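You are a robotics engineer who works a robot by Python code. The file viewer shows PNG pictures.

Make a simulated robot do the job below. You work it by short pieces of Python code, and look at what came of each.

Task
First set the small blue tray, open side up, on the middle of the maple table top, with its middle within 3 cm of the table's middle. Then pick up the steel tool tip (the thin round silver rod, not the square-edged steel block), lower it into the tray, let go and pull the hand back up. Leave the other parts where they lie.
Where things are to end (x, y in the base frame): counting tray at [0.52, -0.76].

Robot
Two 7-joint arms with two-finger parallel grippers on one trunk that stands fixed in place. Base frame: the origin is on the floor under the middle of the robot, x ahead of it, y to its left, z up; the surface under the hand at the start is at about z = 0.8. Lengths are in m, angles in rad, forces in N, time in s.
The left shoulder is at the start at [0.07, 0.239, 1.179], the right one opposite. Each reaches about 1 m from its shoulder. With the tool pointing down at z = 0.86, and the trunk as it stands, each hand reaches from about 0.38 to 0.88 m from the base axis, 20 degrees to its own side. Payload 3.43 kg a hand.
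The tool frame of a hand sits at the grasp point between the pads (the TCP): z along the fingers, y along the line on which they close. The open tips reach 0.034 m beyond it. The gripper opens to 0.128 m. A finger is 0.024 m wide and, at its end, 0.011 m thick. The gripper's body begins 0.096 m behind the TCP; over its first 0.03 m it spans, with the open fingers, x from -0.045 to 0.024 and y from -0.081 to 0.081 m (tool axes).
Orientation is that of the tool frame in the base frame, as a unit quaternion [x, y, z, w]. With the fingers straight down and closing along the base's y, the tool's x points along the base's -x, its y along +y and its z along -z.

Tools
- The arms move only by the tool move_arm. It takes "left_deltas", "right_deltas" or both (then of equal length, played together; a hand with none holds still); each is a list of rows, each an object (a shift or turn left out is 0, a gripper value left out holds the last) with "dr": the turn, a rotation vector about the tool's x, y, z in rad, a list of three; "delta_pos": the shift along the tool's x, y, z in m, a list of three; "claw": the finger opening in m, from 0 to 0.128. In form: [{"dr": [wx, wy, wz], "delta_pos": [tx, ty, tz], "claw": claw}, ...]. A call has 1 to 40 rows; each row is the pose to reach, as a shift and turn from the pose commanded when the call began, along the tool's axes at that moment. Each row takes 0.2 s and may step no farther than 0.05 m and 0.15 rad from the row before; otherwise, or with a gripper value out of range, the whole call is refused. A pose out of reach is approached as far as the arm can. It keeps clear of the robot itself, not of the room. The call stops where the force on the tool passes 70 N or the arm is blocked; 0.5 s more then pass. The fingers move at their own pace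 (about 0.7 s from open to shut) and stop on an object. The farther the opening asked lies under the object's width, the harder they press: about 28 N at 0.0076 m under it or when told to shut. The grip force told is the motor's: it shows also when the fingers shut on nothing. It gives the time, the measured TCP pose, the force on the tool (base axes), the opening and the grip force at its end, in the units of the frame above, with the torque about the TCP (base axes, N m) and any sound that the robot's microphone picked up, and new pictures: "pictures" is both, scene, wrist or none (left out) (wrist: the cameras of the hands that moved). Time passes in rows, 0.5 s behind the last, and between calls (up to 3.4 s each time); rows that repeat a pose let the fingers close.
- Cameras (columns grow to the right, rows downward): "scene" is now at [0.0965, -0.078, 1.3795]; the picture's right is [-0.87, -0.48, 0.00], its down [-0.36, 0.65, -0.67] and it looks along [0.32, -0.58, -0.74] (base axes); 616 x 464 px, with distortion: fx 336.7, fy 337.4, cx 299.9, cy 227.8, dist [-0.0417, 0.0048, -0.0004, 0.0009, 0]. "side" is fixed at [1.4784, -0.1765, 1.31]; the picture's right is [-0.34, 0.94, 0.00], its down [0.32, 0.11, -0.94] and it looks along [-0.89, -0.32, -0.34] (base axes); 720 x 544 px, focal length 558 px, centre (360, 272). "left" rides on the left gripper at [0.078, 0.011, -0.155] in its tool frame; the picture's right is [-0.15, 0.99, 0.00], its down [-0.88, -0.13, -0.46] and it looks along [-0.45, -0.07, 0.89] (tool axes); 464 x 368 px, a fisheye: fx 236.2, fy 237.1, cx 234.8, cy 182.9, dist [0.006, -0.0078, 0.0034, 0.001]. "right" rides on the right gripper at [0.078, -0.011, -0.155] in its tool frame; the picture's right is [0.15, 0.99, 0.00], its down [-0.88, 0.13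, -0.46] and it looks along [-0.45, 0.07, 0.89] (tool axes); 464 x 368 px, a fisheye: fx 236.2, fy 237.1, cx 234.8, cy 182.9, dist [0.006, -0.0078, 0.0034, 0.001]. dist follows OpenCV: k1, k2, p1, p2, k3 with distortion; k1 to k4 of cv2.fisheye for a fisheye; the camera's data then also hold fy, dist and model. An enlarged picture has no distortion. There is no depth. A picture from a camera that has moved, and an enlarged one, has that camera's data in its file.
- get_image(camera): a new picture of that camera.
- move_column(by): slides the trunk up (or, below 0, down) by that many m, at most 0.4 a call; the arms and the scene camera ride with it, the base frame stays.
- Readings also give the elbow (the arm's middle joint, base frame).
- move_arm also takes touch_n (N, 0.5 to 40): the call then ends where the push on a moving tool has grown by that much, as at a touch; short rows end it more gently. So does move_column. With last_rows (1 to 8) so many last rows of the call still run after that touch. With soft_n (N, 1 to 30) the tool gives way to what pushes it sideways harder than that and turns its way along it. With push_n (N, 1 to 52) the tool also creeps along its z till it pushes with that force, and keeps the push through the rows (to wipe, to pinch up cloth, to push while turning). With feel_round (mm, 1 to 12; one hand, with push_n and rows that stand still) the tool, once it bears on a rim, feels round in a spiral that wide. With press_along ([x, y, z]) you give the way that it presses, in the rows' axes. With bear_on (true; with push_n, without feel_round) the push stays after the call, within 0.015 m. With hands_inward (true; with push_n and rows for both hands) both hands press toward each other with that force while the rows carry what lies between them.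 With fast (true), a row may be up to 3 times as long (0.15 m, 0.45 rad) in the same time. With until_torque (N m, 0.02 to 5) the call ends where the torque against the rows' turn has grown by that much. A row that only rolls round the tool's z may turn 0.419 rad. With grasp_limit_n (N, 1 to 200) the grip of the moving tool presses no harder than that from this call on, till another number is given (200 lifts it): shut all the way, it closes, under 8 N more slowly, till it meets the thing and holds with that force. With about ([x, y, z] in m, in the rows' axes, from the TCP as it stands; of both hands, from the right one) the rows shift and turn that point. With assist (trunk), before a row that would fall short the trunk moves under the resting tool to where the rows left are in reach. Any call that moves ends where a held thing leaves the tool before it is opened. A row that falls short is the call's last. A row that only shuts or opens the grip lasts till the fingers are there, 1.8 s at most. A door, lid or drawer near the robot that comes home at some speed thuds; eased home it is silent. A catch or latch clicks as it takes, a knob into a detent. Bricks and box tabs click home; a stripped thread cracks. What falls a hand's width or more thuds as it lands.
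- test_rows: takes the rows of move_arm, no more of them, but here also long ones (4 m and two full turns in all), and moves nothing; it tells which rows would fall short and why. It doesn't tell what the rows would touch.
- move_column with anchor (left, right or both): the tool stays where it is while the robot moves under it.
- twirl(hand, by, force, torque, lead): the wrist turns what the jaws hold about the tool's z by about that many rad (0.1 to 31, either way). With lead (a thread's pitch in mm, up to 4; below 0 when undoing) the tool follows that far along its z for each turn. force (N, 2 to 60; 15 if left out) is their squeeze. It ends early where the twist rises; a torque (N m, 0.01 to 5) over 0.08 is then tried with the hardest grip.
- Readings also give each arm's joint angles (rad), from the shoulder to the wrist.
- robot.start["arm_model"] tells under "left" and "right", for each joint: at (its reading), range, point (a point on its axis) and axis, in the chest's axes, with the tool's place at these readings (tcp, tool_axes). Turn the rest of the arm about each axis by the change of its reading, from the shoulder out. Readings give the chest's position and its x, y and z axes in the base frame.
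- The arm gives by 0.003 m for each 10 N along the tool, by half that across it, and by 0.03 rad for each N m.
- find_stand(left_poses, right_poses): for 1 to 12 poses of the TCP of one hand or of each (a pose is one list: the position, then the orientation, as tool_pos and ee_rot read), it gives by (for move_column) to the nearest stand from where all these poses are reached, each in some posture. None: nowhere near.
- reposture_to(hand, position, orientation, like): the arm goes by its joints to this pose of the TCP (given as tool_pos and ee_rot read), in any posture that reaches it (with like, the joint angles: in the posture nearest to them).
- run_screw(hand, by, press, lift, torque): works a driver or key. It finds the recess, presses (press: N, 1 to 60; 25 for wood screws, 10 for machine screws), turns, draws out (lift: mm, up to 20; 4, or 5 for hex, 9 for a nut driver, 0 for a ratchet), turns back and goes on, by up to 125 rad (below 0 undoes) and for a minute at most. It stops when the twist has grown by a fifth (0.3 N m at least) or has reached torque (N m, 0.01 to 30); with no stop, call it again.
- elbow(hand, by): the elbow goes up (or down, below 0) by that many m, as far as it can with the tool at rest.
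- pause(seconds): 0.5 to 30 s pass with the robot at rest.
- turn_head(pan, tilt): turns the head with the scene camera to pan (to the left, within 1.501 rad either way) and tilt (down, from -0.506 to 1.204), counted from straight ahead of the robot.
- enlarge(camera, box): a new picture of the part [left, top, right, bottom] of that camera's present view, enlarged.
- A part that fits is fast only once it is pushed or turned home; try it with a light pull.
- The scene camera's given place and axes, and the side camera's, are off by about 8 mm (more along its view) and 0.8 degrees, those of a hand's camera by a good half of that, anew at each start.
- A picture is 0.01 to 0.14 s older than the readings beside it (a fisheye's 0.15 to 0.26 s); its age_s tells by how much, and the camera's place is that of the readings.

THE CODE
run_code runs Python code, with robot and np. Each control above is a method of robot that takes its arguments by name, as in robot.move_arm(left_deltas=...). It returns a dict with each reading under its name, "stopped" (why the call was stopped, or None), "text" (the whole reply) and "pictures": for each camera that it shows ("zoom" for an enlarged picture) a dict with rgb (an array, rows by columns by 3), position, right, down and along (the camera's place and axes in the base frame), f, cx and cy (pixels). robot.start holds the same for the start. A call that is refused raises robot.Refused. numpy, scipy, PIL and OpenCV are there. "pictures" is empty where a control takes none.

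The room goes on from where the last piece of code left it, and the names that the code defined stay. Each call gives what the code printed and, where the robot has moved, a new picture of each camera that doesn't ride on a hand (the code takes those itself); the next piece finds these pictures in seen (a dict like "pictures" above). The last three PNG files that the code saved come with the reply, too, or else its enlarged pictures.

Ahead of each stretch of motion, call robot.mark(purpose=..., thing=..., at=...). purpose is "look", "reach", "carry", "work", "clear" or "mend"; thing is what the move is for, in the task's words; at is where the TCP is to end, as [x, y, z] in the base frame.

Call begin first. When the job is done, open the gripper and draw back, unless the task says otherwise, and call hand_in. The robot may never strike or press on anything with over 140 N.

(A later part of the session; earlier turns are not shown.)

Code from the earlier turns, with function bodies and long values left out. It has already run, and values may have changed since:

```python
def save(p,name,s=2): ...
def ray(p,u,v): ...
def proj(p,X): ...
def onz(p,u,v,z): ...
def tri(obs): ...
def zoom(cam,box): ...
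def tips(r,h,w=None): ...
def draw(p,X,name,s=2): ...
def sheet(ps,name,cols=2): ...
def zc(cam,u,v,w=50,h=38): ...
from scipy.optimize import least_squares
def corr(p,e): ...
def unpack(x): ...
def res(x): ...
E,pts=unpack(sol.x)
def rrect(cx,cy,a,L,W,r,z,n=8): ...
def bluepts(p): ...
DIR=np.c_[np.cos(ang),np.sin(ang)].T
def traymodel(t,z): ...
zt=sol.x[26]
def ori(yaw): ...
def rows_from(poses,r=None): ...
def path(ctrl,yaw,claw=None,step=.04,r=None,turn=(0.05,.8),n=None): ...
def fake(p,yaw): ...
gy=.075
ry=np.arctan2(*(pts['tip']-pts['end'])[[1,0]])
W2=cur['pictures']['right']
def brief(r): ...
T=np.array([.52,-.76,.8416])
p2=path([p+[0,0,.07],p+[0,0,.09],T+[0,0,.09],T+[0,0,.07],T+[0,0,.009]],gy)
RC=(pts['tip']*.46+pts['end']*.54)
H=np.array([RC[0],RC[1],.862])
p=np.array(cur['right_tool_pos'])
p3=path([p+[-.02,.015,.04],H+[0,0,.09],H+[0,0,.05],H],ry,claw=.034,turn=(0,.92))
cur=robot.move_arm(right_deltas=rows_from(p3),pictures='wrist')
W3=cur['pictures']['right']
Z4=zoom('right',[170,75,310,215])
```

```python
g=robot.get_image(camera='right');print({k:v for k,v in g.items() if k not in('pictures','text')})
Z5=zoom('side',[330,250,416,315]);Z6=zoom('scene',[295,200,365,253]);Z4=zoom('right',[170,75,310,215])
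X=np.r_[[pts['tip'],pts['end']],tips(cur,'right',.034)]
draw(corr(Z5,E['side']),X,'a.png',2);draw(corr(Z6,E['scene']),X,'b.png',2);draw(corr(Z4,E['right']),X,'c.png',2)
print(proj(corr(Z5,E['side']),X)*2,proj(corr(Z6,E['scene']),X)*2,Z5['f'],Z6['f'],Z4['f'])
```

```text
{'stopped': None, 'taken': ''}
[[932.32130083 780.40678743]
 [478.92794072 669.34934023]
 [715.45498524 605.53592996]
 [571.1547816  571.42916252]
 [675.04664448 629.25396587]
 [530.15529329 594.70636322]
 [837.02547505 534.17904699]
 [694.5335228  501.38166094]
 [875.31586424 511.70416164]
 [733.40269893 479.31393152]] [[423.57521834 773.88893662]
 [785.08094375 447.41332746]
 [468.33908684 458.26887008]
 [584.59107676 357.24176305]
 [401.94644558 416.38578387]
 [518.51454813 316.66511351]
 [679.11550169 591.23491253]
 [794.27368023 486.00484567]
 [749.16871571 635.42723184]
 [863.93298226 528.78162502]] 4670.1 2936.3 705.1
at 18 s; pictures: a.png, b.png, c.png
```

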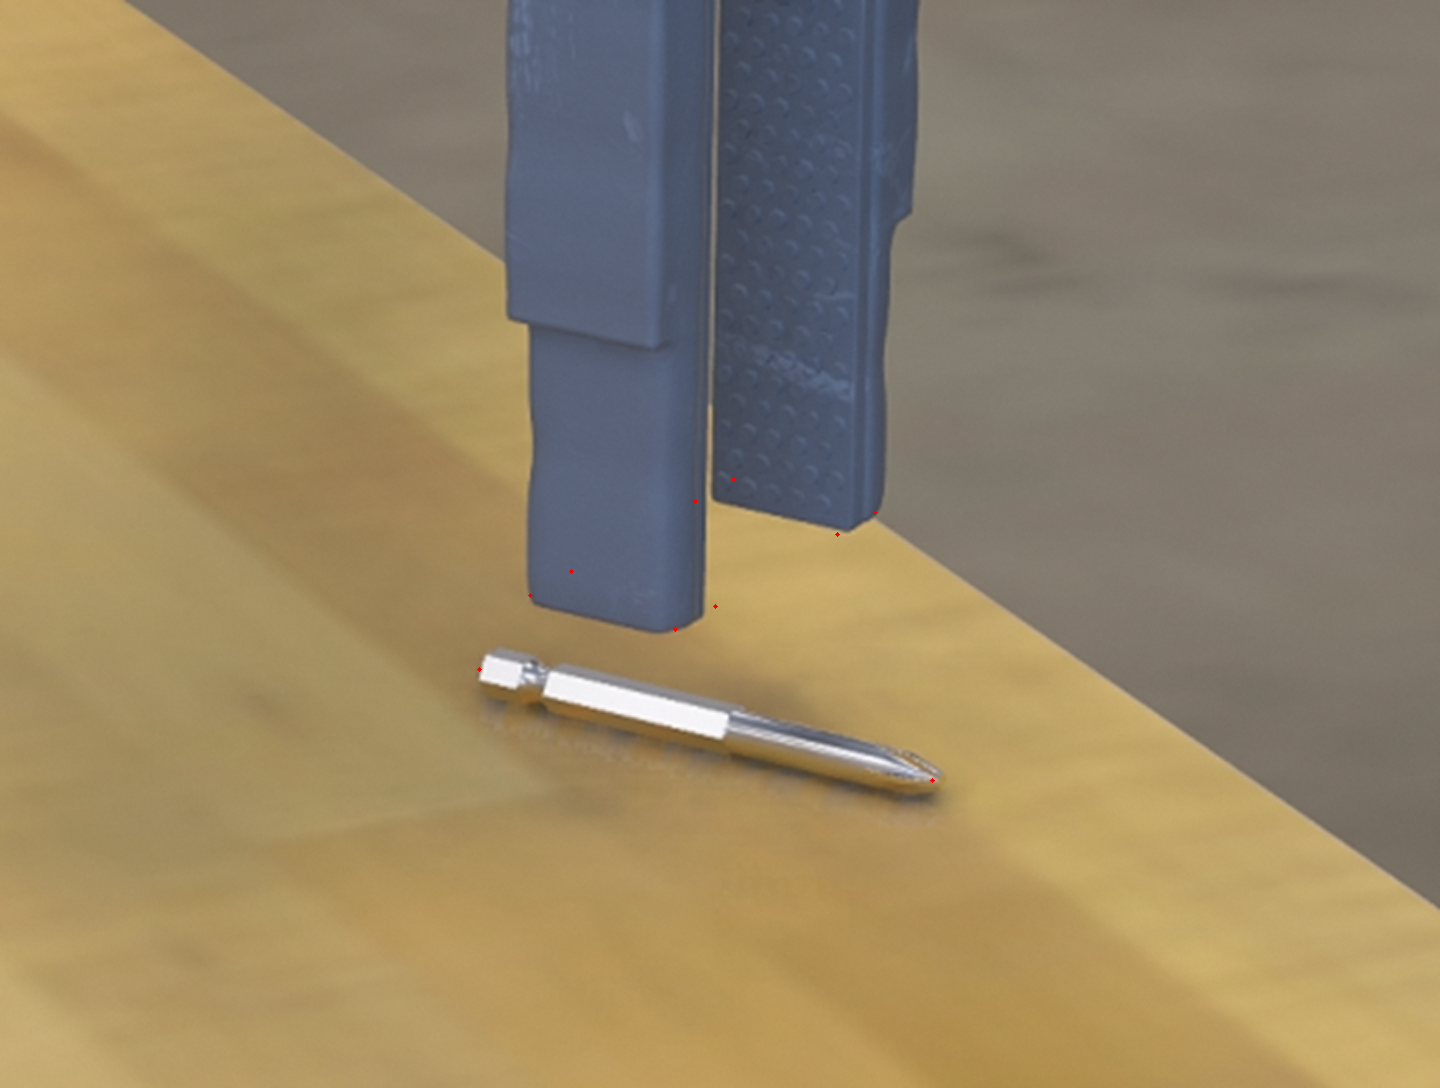

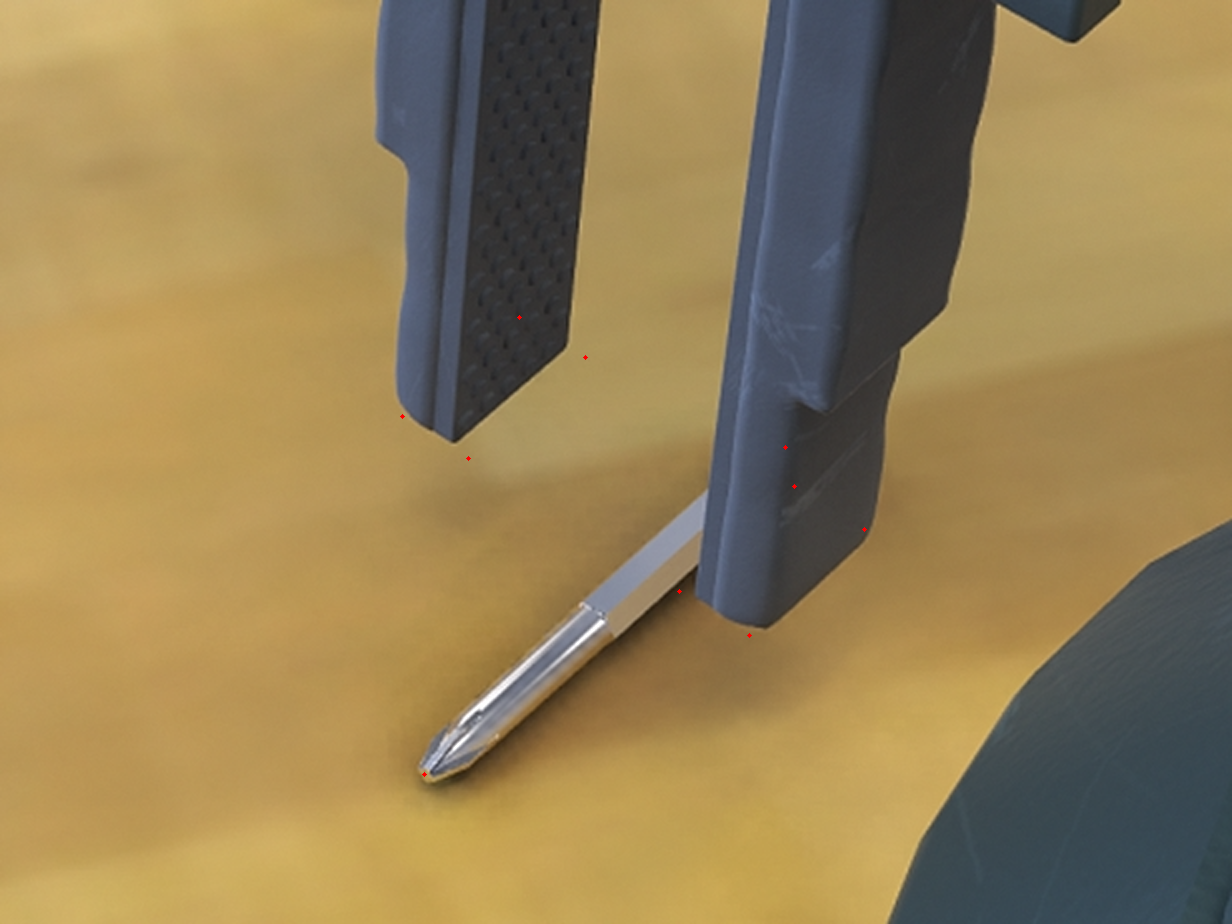

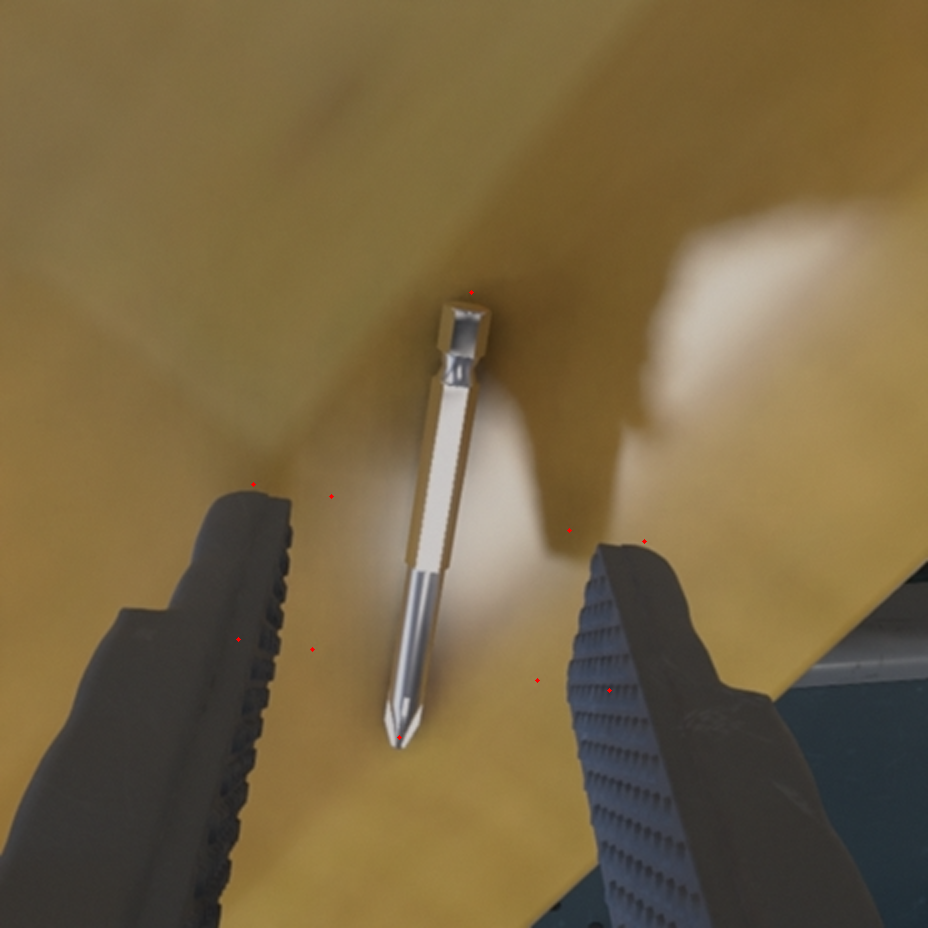

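```python
cur=robot.move_arm(right_deltas=[{'delta_pos':[0,0,d],'claw':.024} for d in (.005,.01,.015,.02,.024,.027,.0287)],touch_n=3);brief(cur)
Z5=zoom('side',[330,250,416,315]);Z6=zoom('scene',[295,200,365,253]);Z4=zoom('right',[170,85,310,225])
X=np.r_[[pts['tip'],pts['end']],tips(cur,'right')]
draw(corr(Z5,E['side']),X,'a.png',1);draw(corr(Z6,E['scene']),X,'b.png',2);draw(corr(Z4,E['right']),X,'c.png',2)
```

```text
stopped in row 7 (right hand): the force on the tool changed by as much as was asked; the commanded pose now lies on the row's line, as far along as the tool got {'tool_pos': [0.2778, -0.5629, 0.8339], 'ee_rot': [-0.622, 0.783, -0.002, -0.001], 'force': [1.2, -0.2, 0.8], 'moment': [0.04, -0.03, -0.02], 'grip_width': 0.0244, 'gripper_force': 0.1, 'joint angles': [-0.822, 1.047, 0.81, 2.258, 1.243, -1.724, -1.066], 'elbow': [-0.0589, -0.6222, 1.0256]}
at 21 s; pictures: scene, side, a.png, b.png, c.png
```

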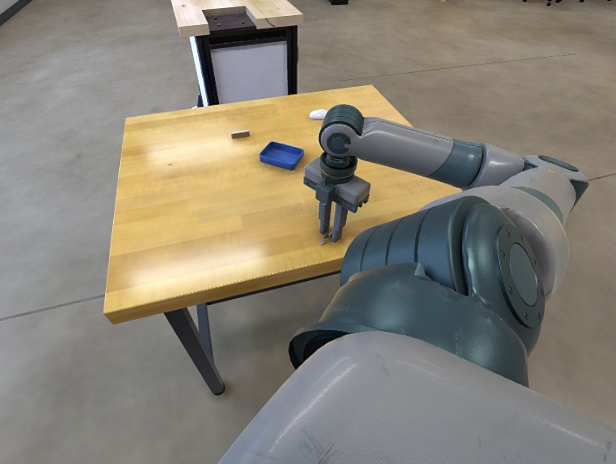

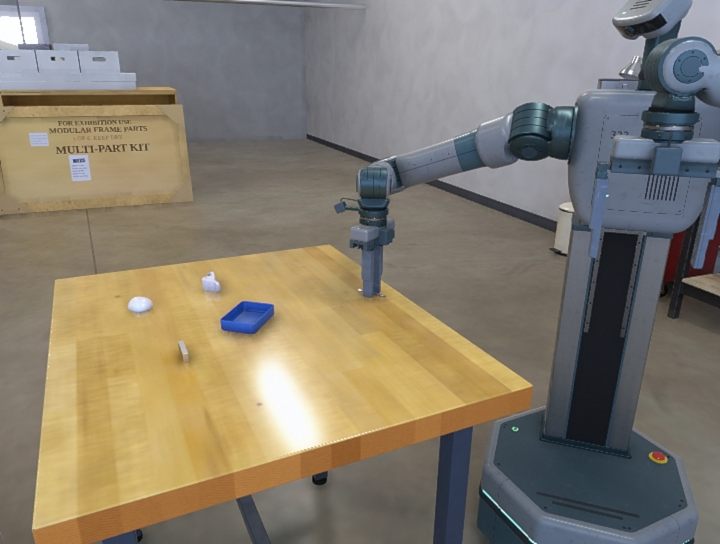

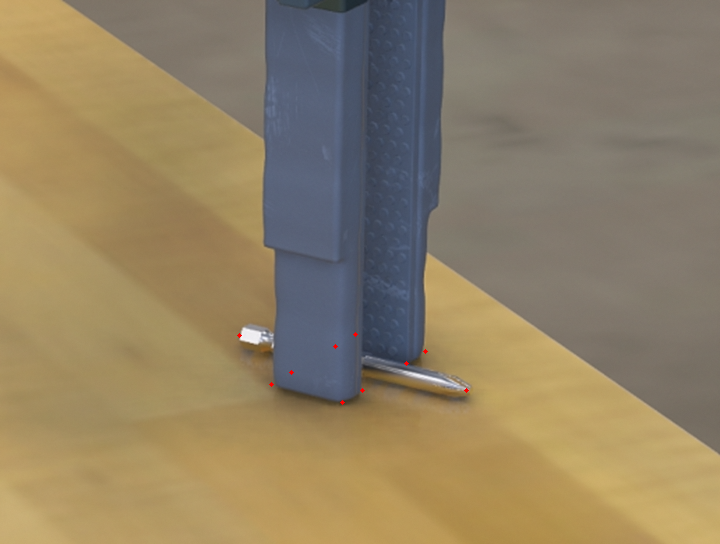

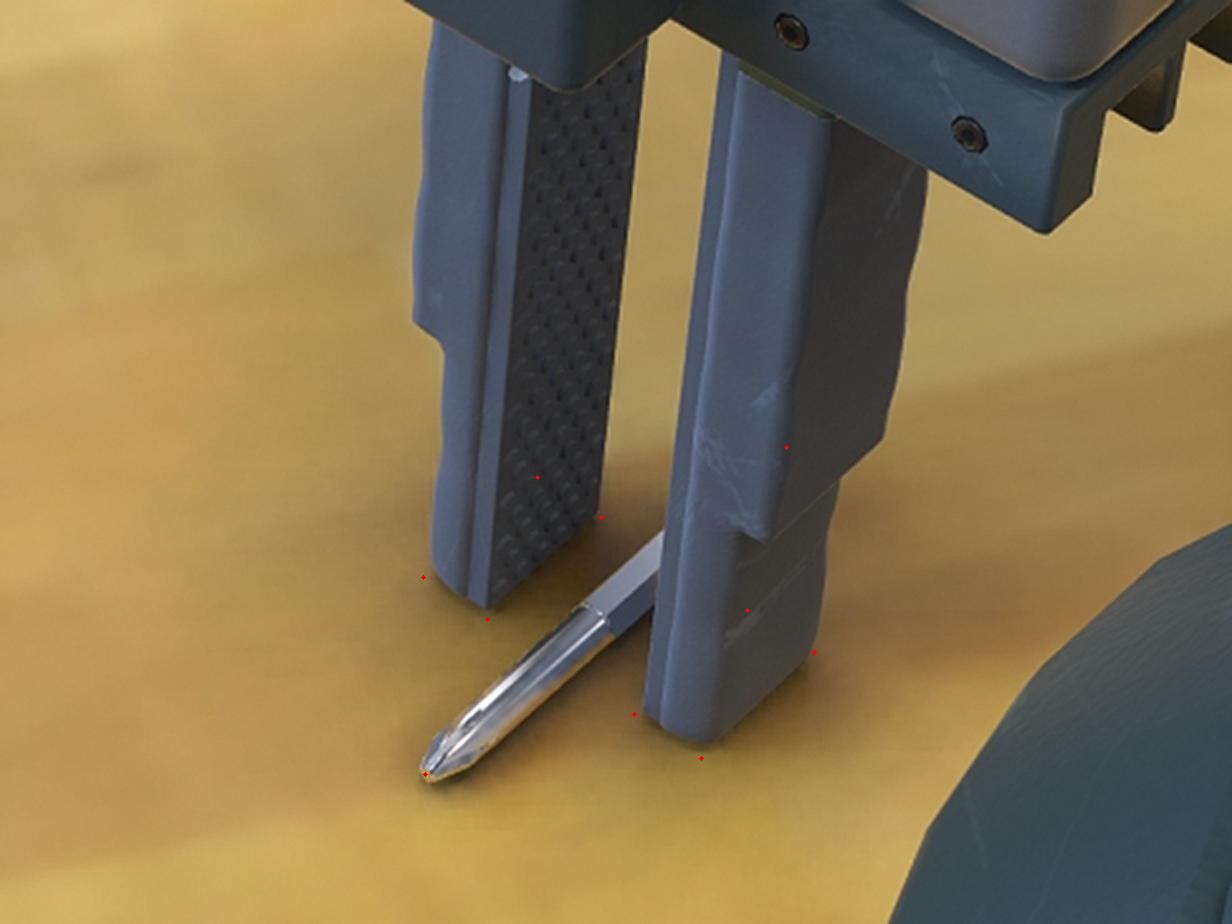

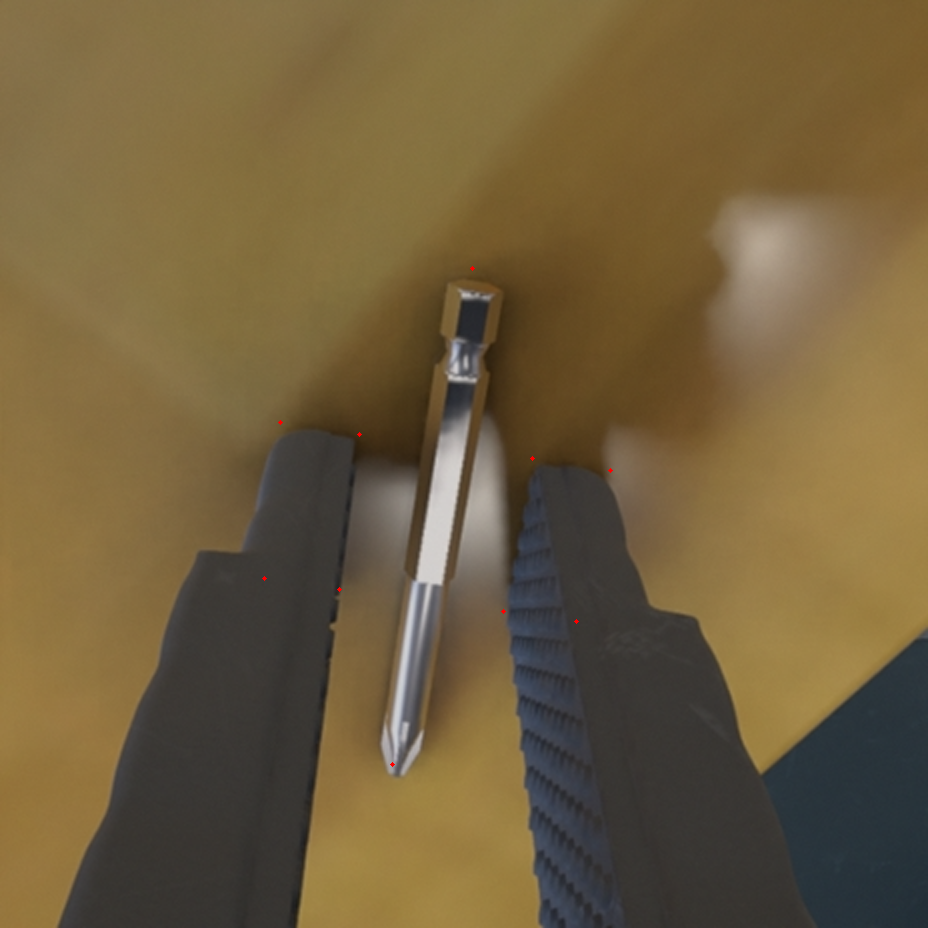

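```python
cur=robot.move_arm(right_deltas=[{'delta_pos':[0,0,-.0005],'claw':0.0}],grasp_limit_n=18);brief(cur);r4=cur
Z4=zoom('right',[170,85,310,225]);save(Z4,'a.png',1)
def fit_tray():
    vs=[corr(zoom('scene',[245,128,320,184]),E['scene']),corr(zoom('side',[200,282,295,354]),E['side'])]
    su=[(bluepts(p)@DIR).max(0) for p in vs]
    f=least_squares(lambda t:np.concatenate([(proj(p,traymodel(t,zt))@DIR).max(0)-s for p,s in zip(vs,su)]),[.52,-.76,.08,.107,.079,.01,.027],loss='soft_l1',x_scale=[1,1,10,1,1,1,1])
    print(f.x.round(4),np.std(f.fun));return f.x,vs
tf,vs=fit_tray()
for p,n in zip(vs,'bc'): draw(p,traymodel(tf,zt),n+'.png',1)
```

```text
None {'tool_pos': [0.2771, -0.564, 0.8356], 'ee_rot': [-0.622, 0.783, 0.001, -0.002], 'force': [-0.7, -1.0, 0.1], 'moment': [0.01, 0.01, 0.0], 'grip_width': 0.0063, 'gripper_force': 23.0, 'joint angles': [-0.82, 1.051, 0.81, 2.253, 1.248, -1.726, -1.068], 'elbow': [-0.0565, -0.6264, 1.0313]}
[ 0.5231 -0.7595  0.0727  0.0993  0.0701 -0.0015  0.0267] 3.6105453113743917
at 22 s; pictures: scene, side, a.png, b.png, c.png
```

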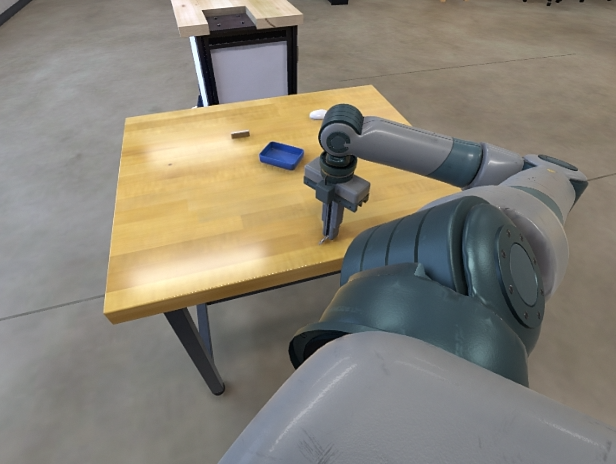

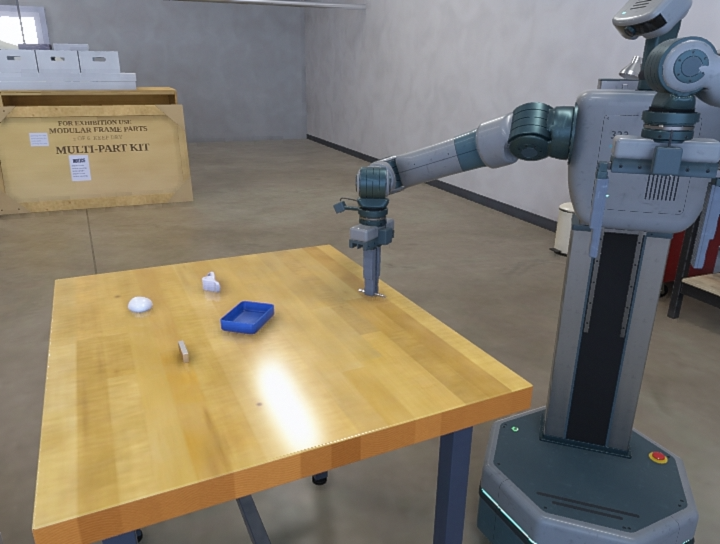

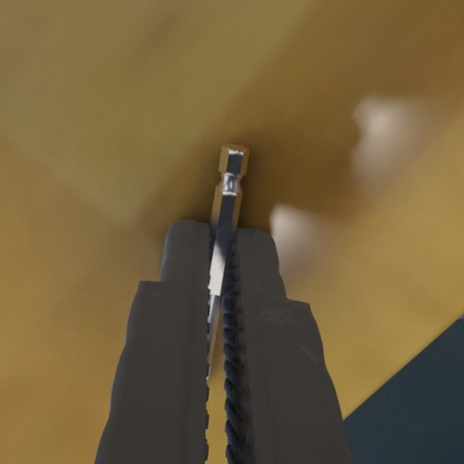

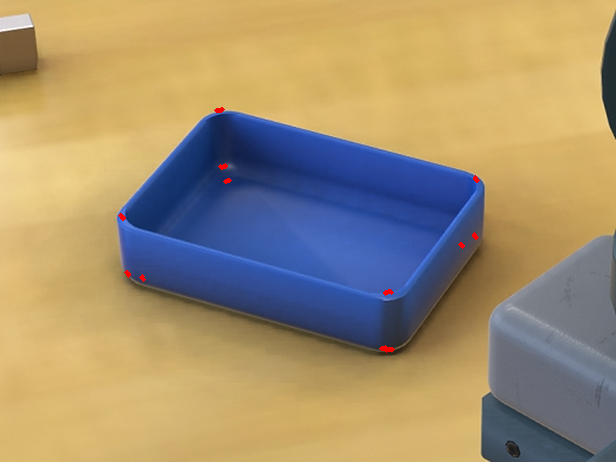

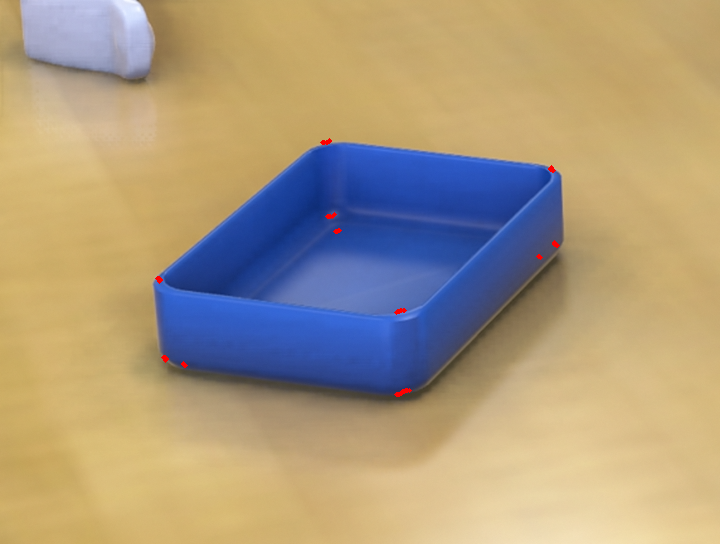

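```python
T2=np.array([.519,-.760,.838]);p=np.array(cur['right_tool_pos'])
p4=path([p+[0,0,.08],p+[0,0,.10],T2+[0,0,.11],T2+[0,0,.10],T2+[0,0,.07],T2+[0,0,.014]],gy,turn=(.12,.8),step=.036)
print(len(p4),[(a.round(3).tolist()) for a,_,_ in p4[-7:]])
robot.mark(purpose='carry',thing='steel tool tip',at=T2.tolist())
cur=robot.move_arm(right_deltas=rows_from(p4));brief(cur)
save(zoom('right',[150,70,330,250]),'a.png',2);save(zoom('scene',[245,128,320,184]),'b.png',1)
```

```text
20 [[0.492, -0.738, 0.925], [0.509, -0.752, 0.914], [0.517, -0.759, 0.895], [0.519, -0.76, 0.877], [0.519, -0.76, 0.864], [0.519, -0.76, 0.855], [0.519, -0.76, 0.852]]
None {'tool_pos': [0.5196, -0.7606, 0.853], 'ee_rot': [-0.037, 0.999, 0.001, 0.002], 'force': [0.4, 0.1, -0.1], 'moment': [0.04, -0.02, -0.01], 'grip_width': 0.0063, 'gripper_force': 22.6, 'joint angles': [-1.052, 1.958, 0.394, 1.101, 2.108, -1.068, -0.41], 'elbow': [0.2323, -0.6304, 1.235]}
at 27 s; pictures: scene, side, a.png, b.png
```

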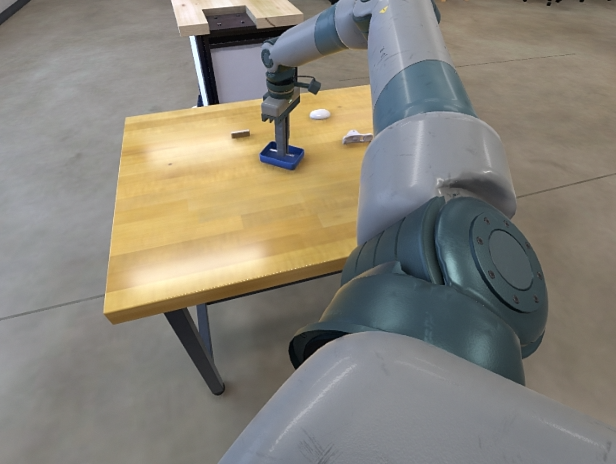

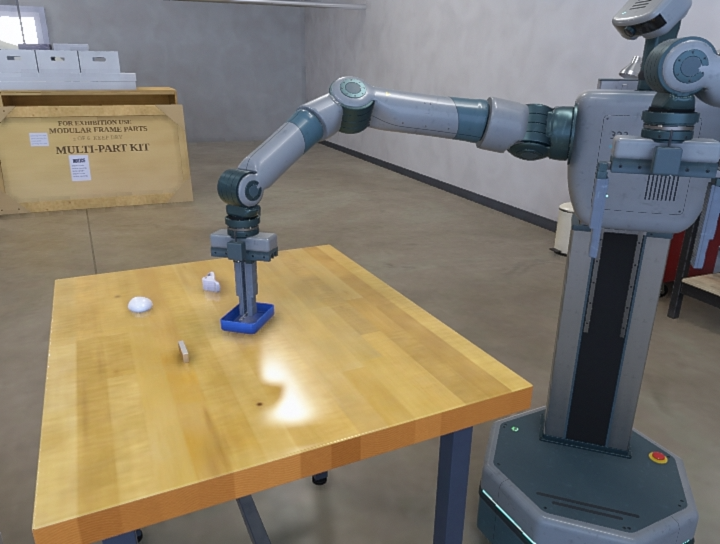

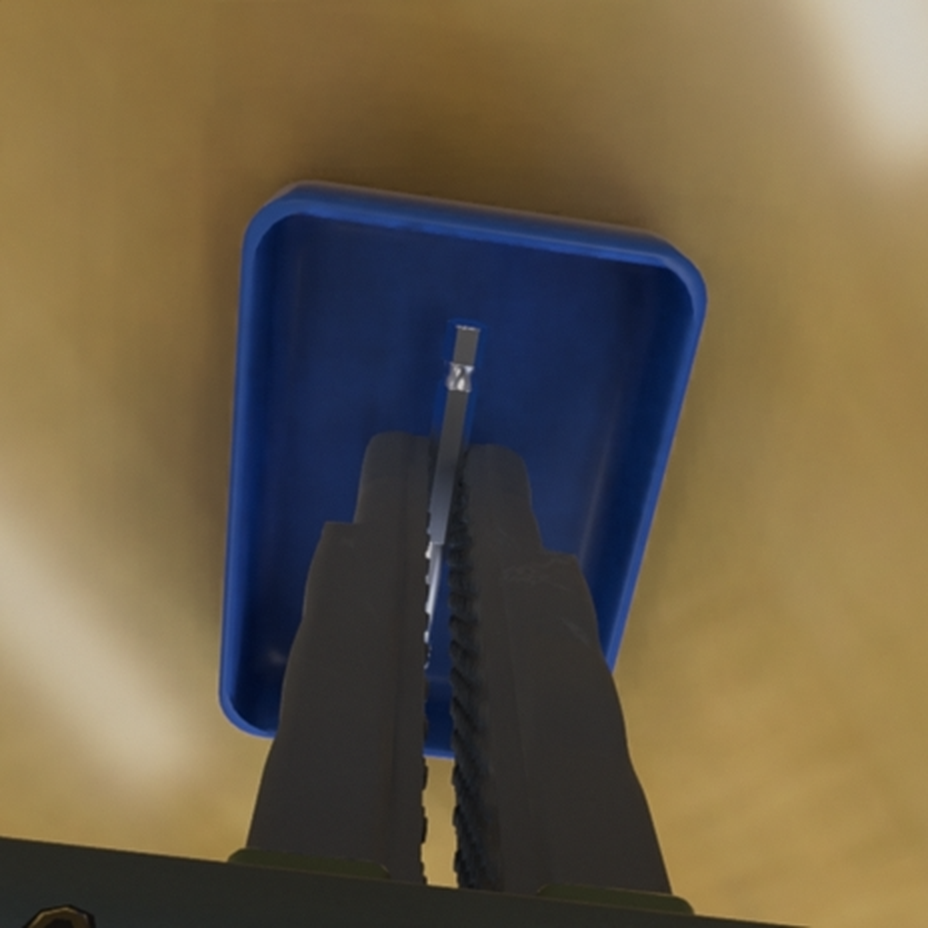

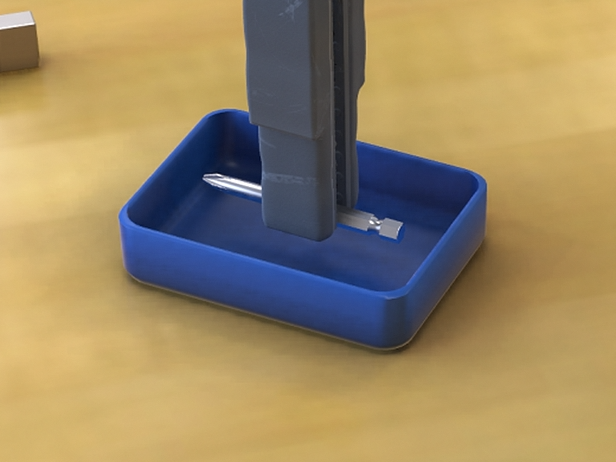

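```python
cur=robot.move_arm(right_deltas=[{'delta_pos':[0,0,d]} for d in (.005,.009,.012,.014,.0155,.017,.0185)],touch_n=2.5);brief(cur)
p=np.array(cur['right_tool_pos'])
if p[2]<.842:
    robot.mark(purpose='clear',thing='steel tool tip',at=(p+[0,0,.17]).tolist())
    cur=robot.move_arm(right_deltas=[{'claw':.026}]+[{'delta_pos':[0,0,-d]} for d in (.005,.02,.05,.085)]+[{'delta_pos':[0,0,-d],'claw':.07} for d in (.12,.147,.164,.17)]);brief(cur)
save(zoom('right',[170,60,310,200]),'a.png',1)
tf,vs=fit_tray()
for p,n in zip(vs,'bc'): save(p,n+'.png',1)
```

```text
stopped in row 6 (right hand): the force on the tool changed by as much as was asked; the commanded pose now lies on the row's line, as far along as the tool got {'tool_pos': [0.5186, -0.7602, 0.8381], 'ee_rot': [-0.037, 0.999, 0.002, 0.002], 'force': [0.3, -0.2, 0.5], 'moment': [-0.04, 0.03, 0.0], 'grip_width': 0.0063, 'gripper_force': 22.9, 'joint angles': [-1.094, 1.962, 0.405, 1.093, 2.124, -1.042, -0.419], 'elbow': [0.2392, -0.6307, 1.2313]}
None {'tool_pos': [0.5171, -0.7587, 1.0086], 'ee_rot': [-0.037, 0.999, 0.001, 0.002], 'force': [0.0, -0.2, 0.6], 'moment': [0.02, 0.01, 0.06], 'grip_width': 0.0703, 'gripper_force': 0.1, 'joint angles': [-0.668, 1.958, 0.346, 1.124, 2.004, -1.386, -0.368], 'elbow': [0.204, -0.6305, 1.2926]}
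[ 0.5229 -0.7594  0.0722  0.0994  0.0703 -0.0015  0.0266] 3.3736634439108215
at 31 s; pictures: scene, side, a.png, b.png, c.png
```

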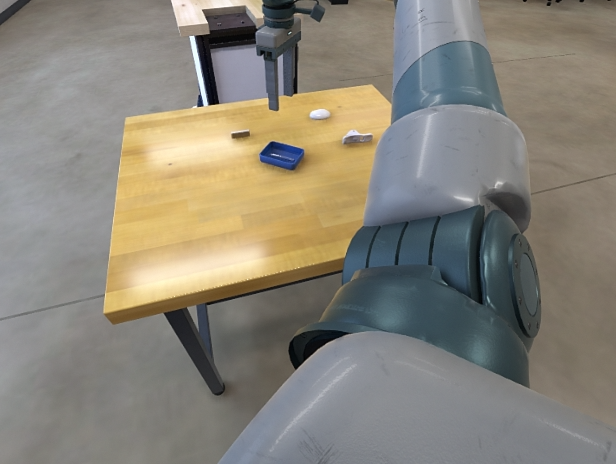

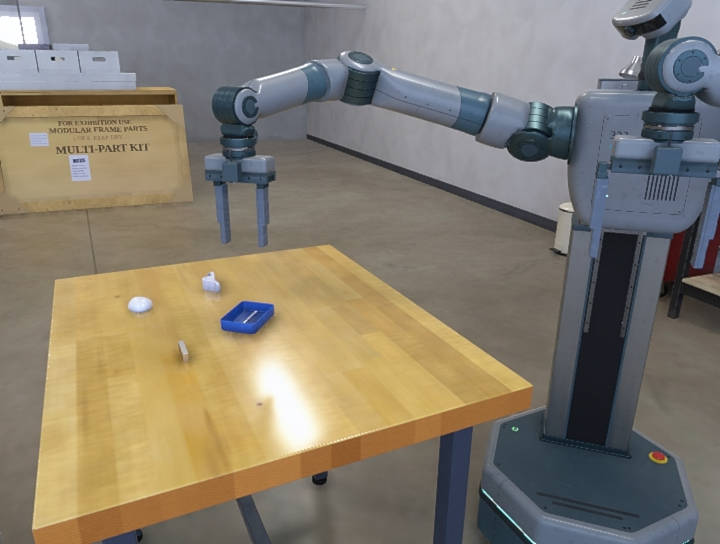

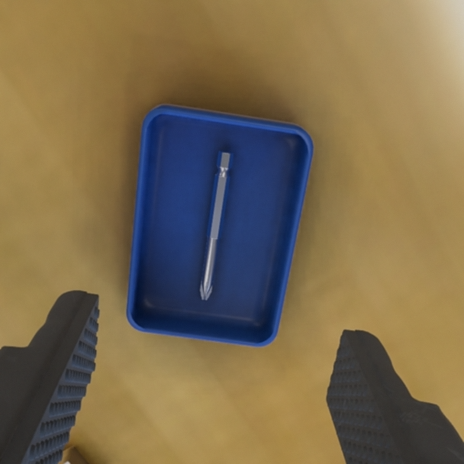

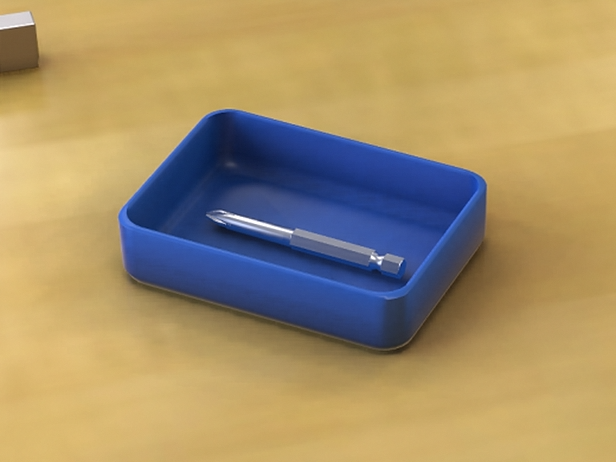

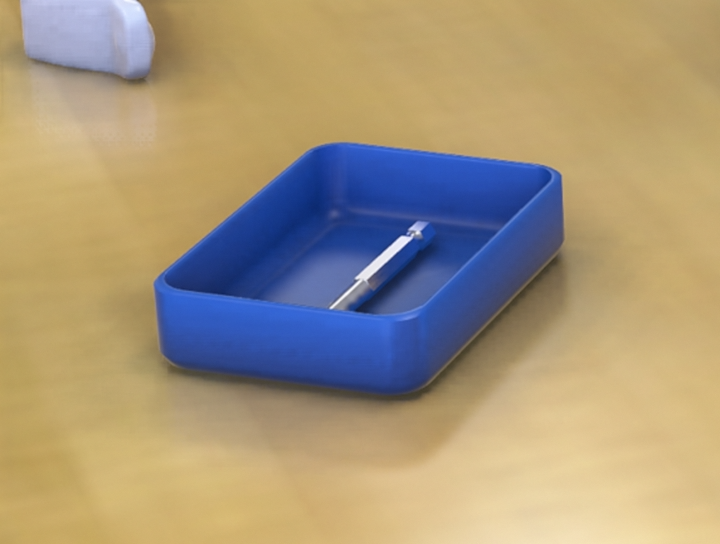

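Request:
hand_in()

```text
Handed in.
```

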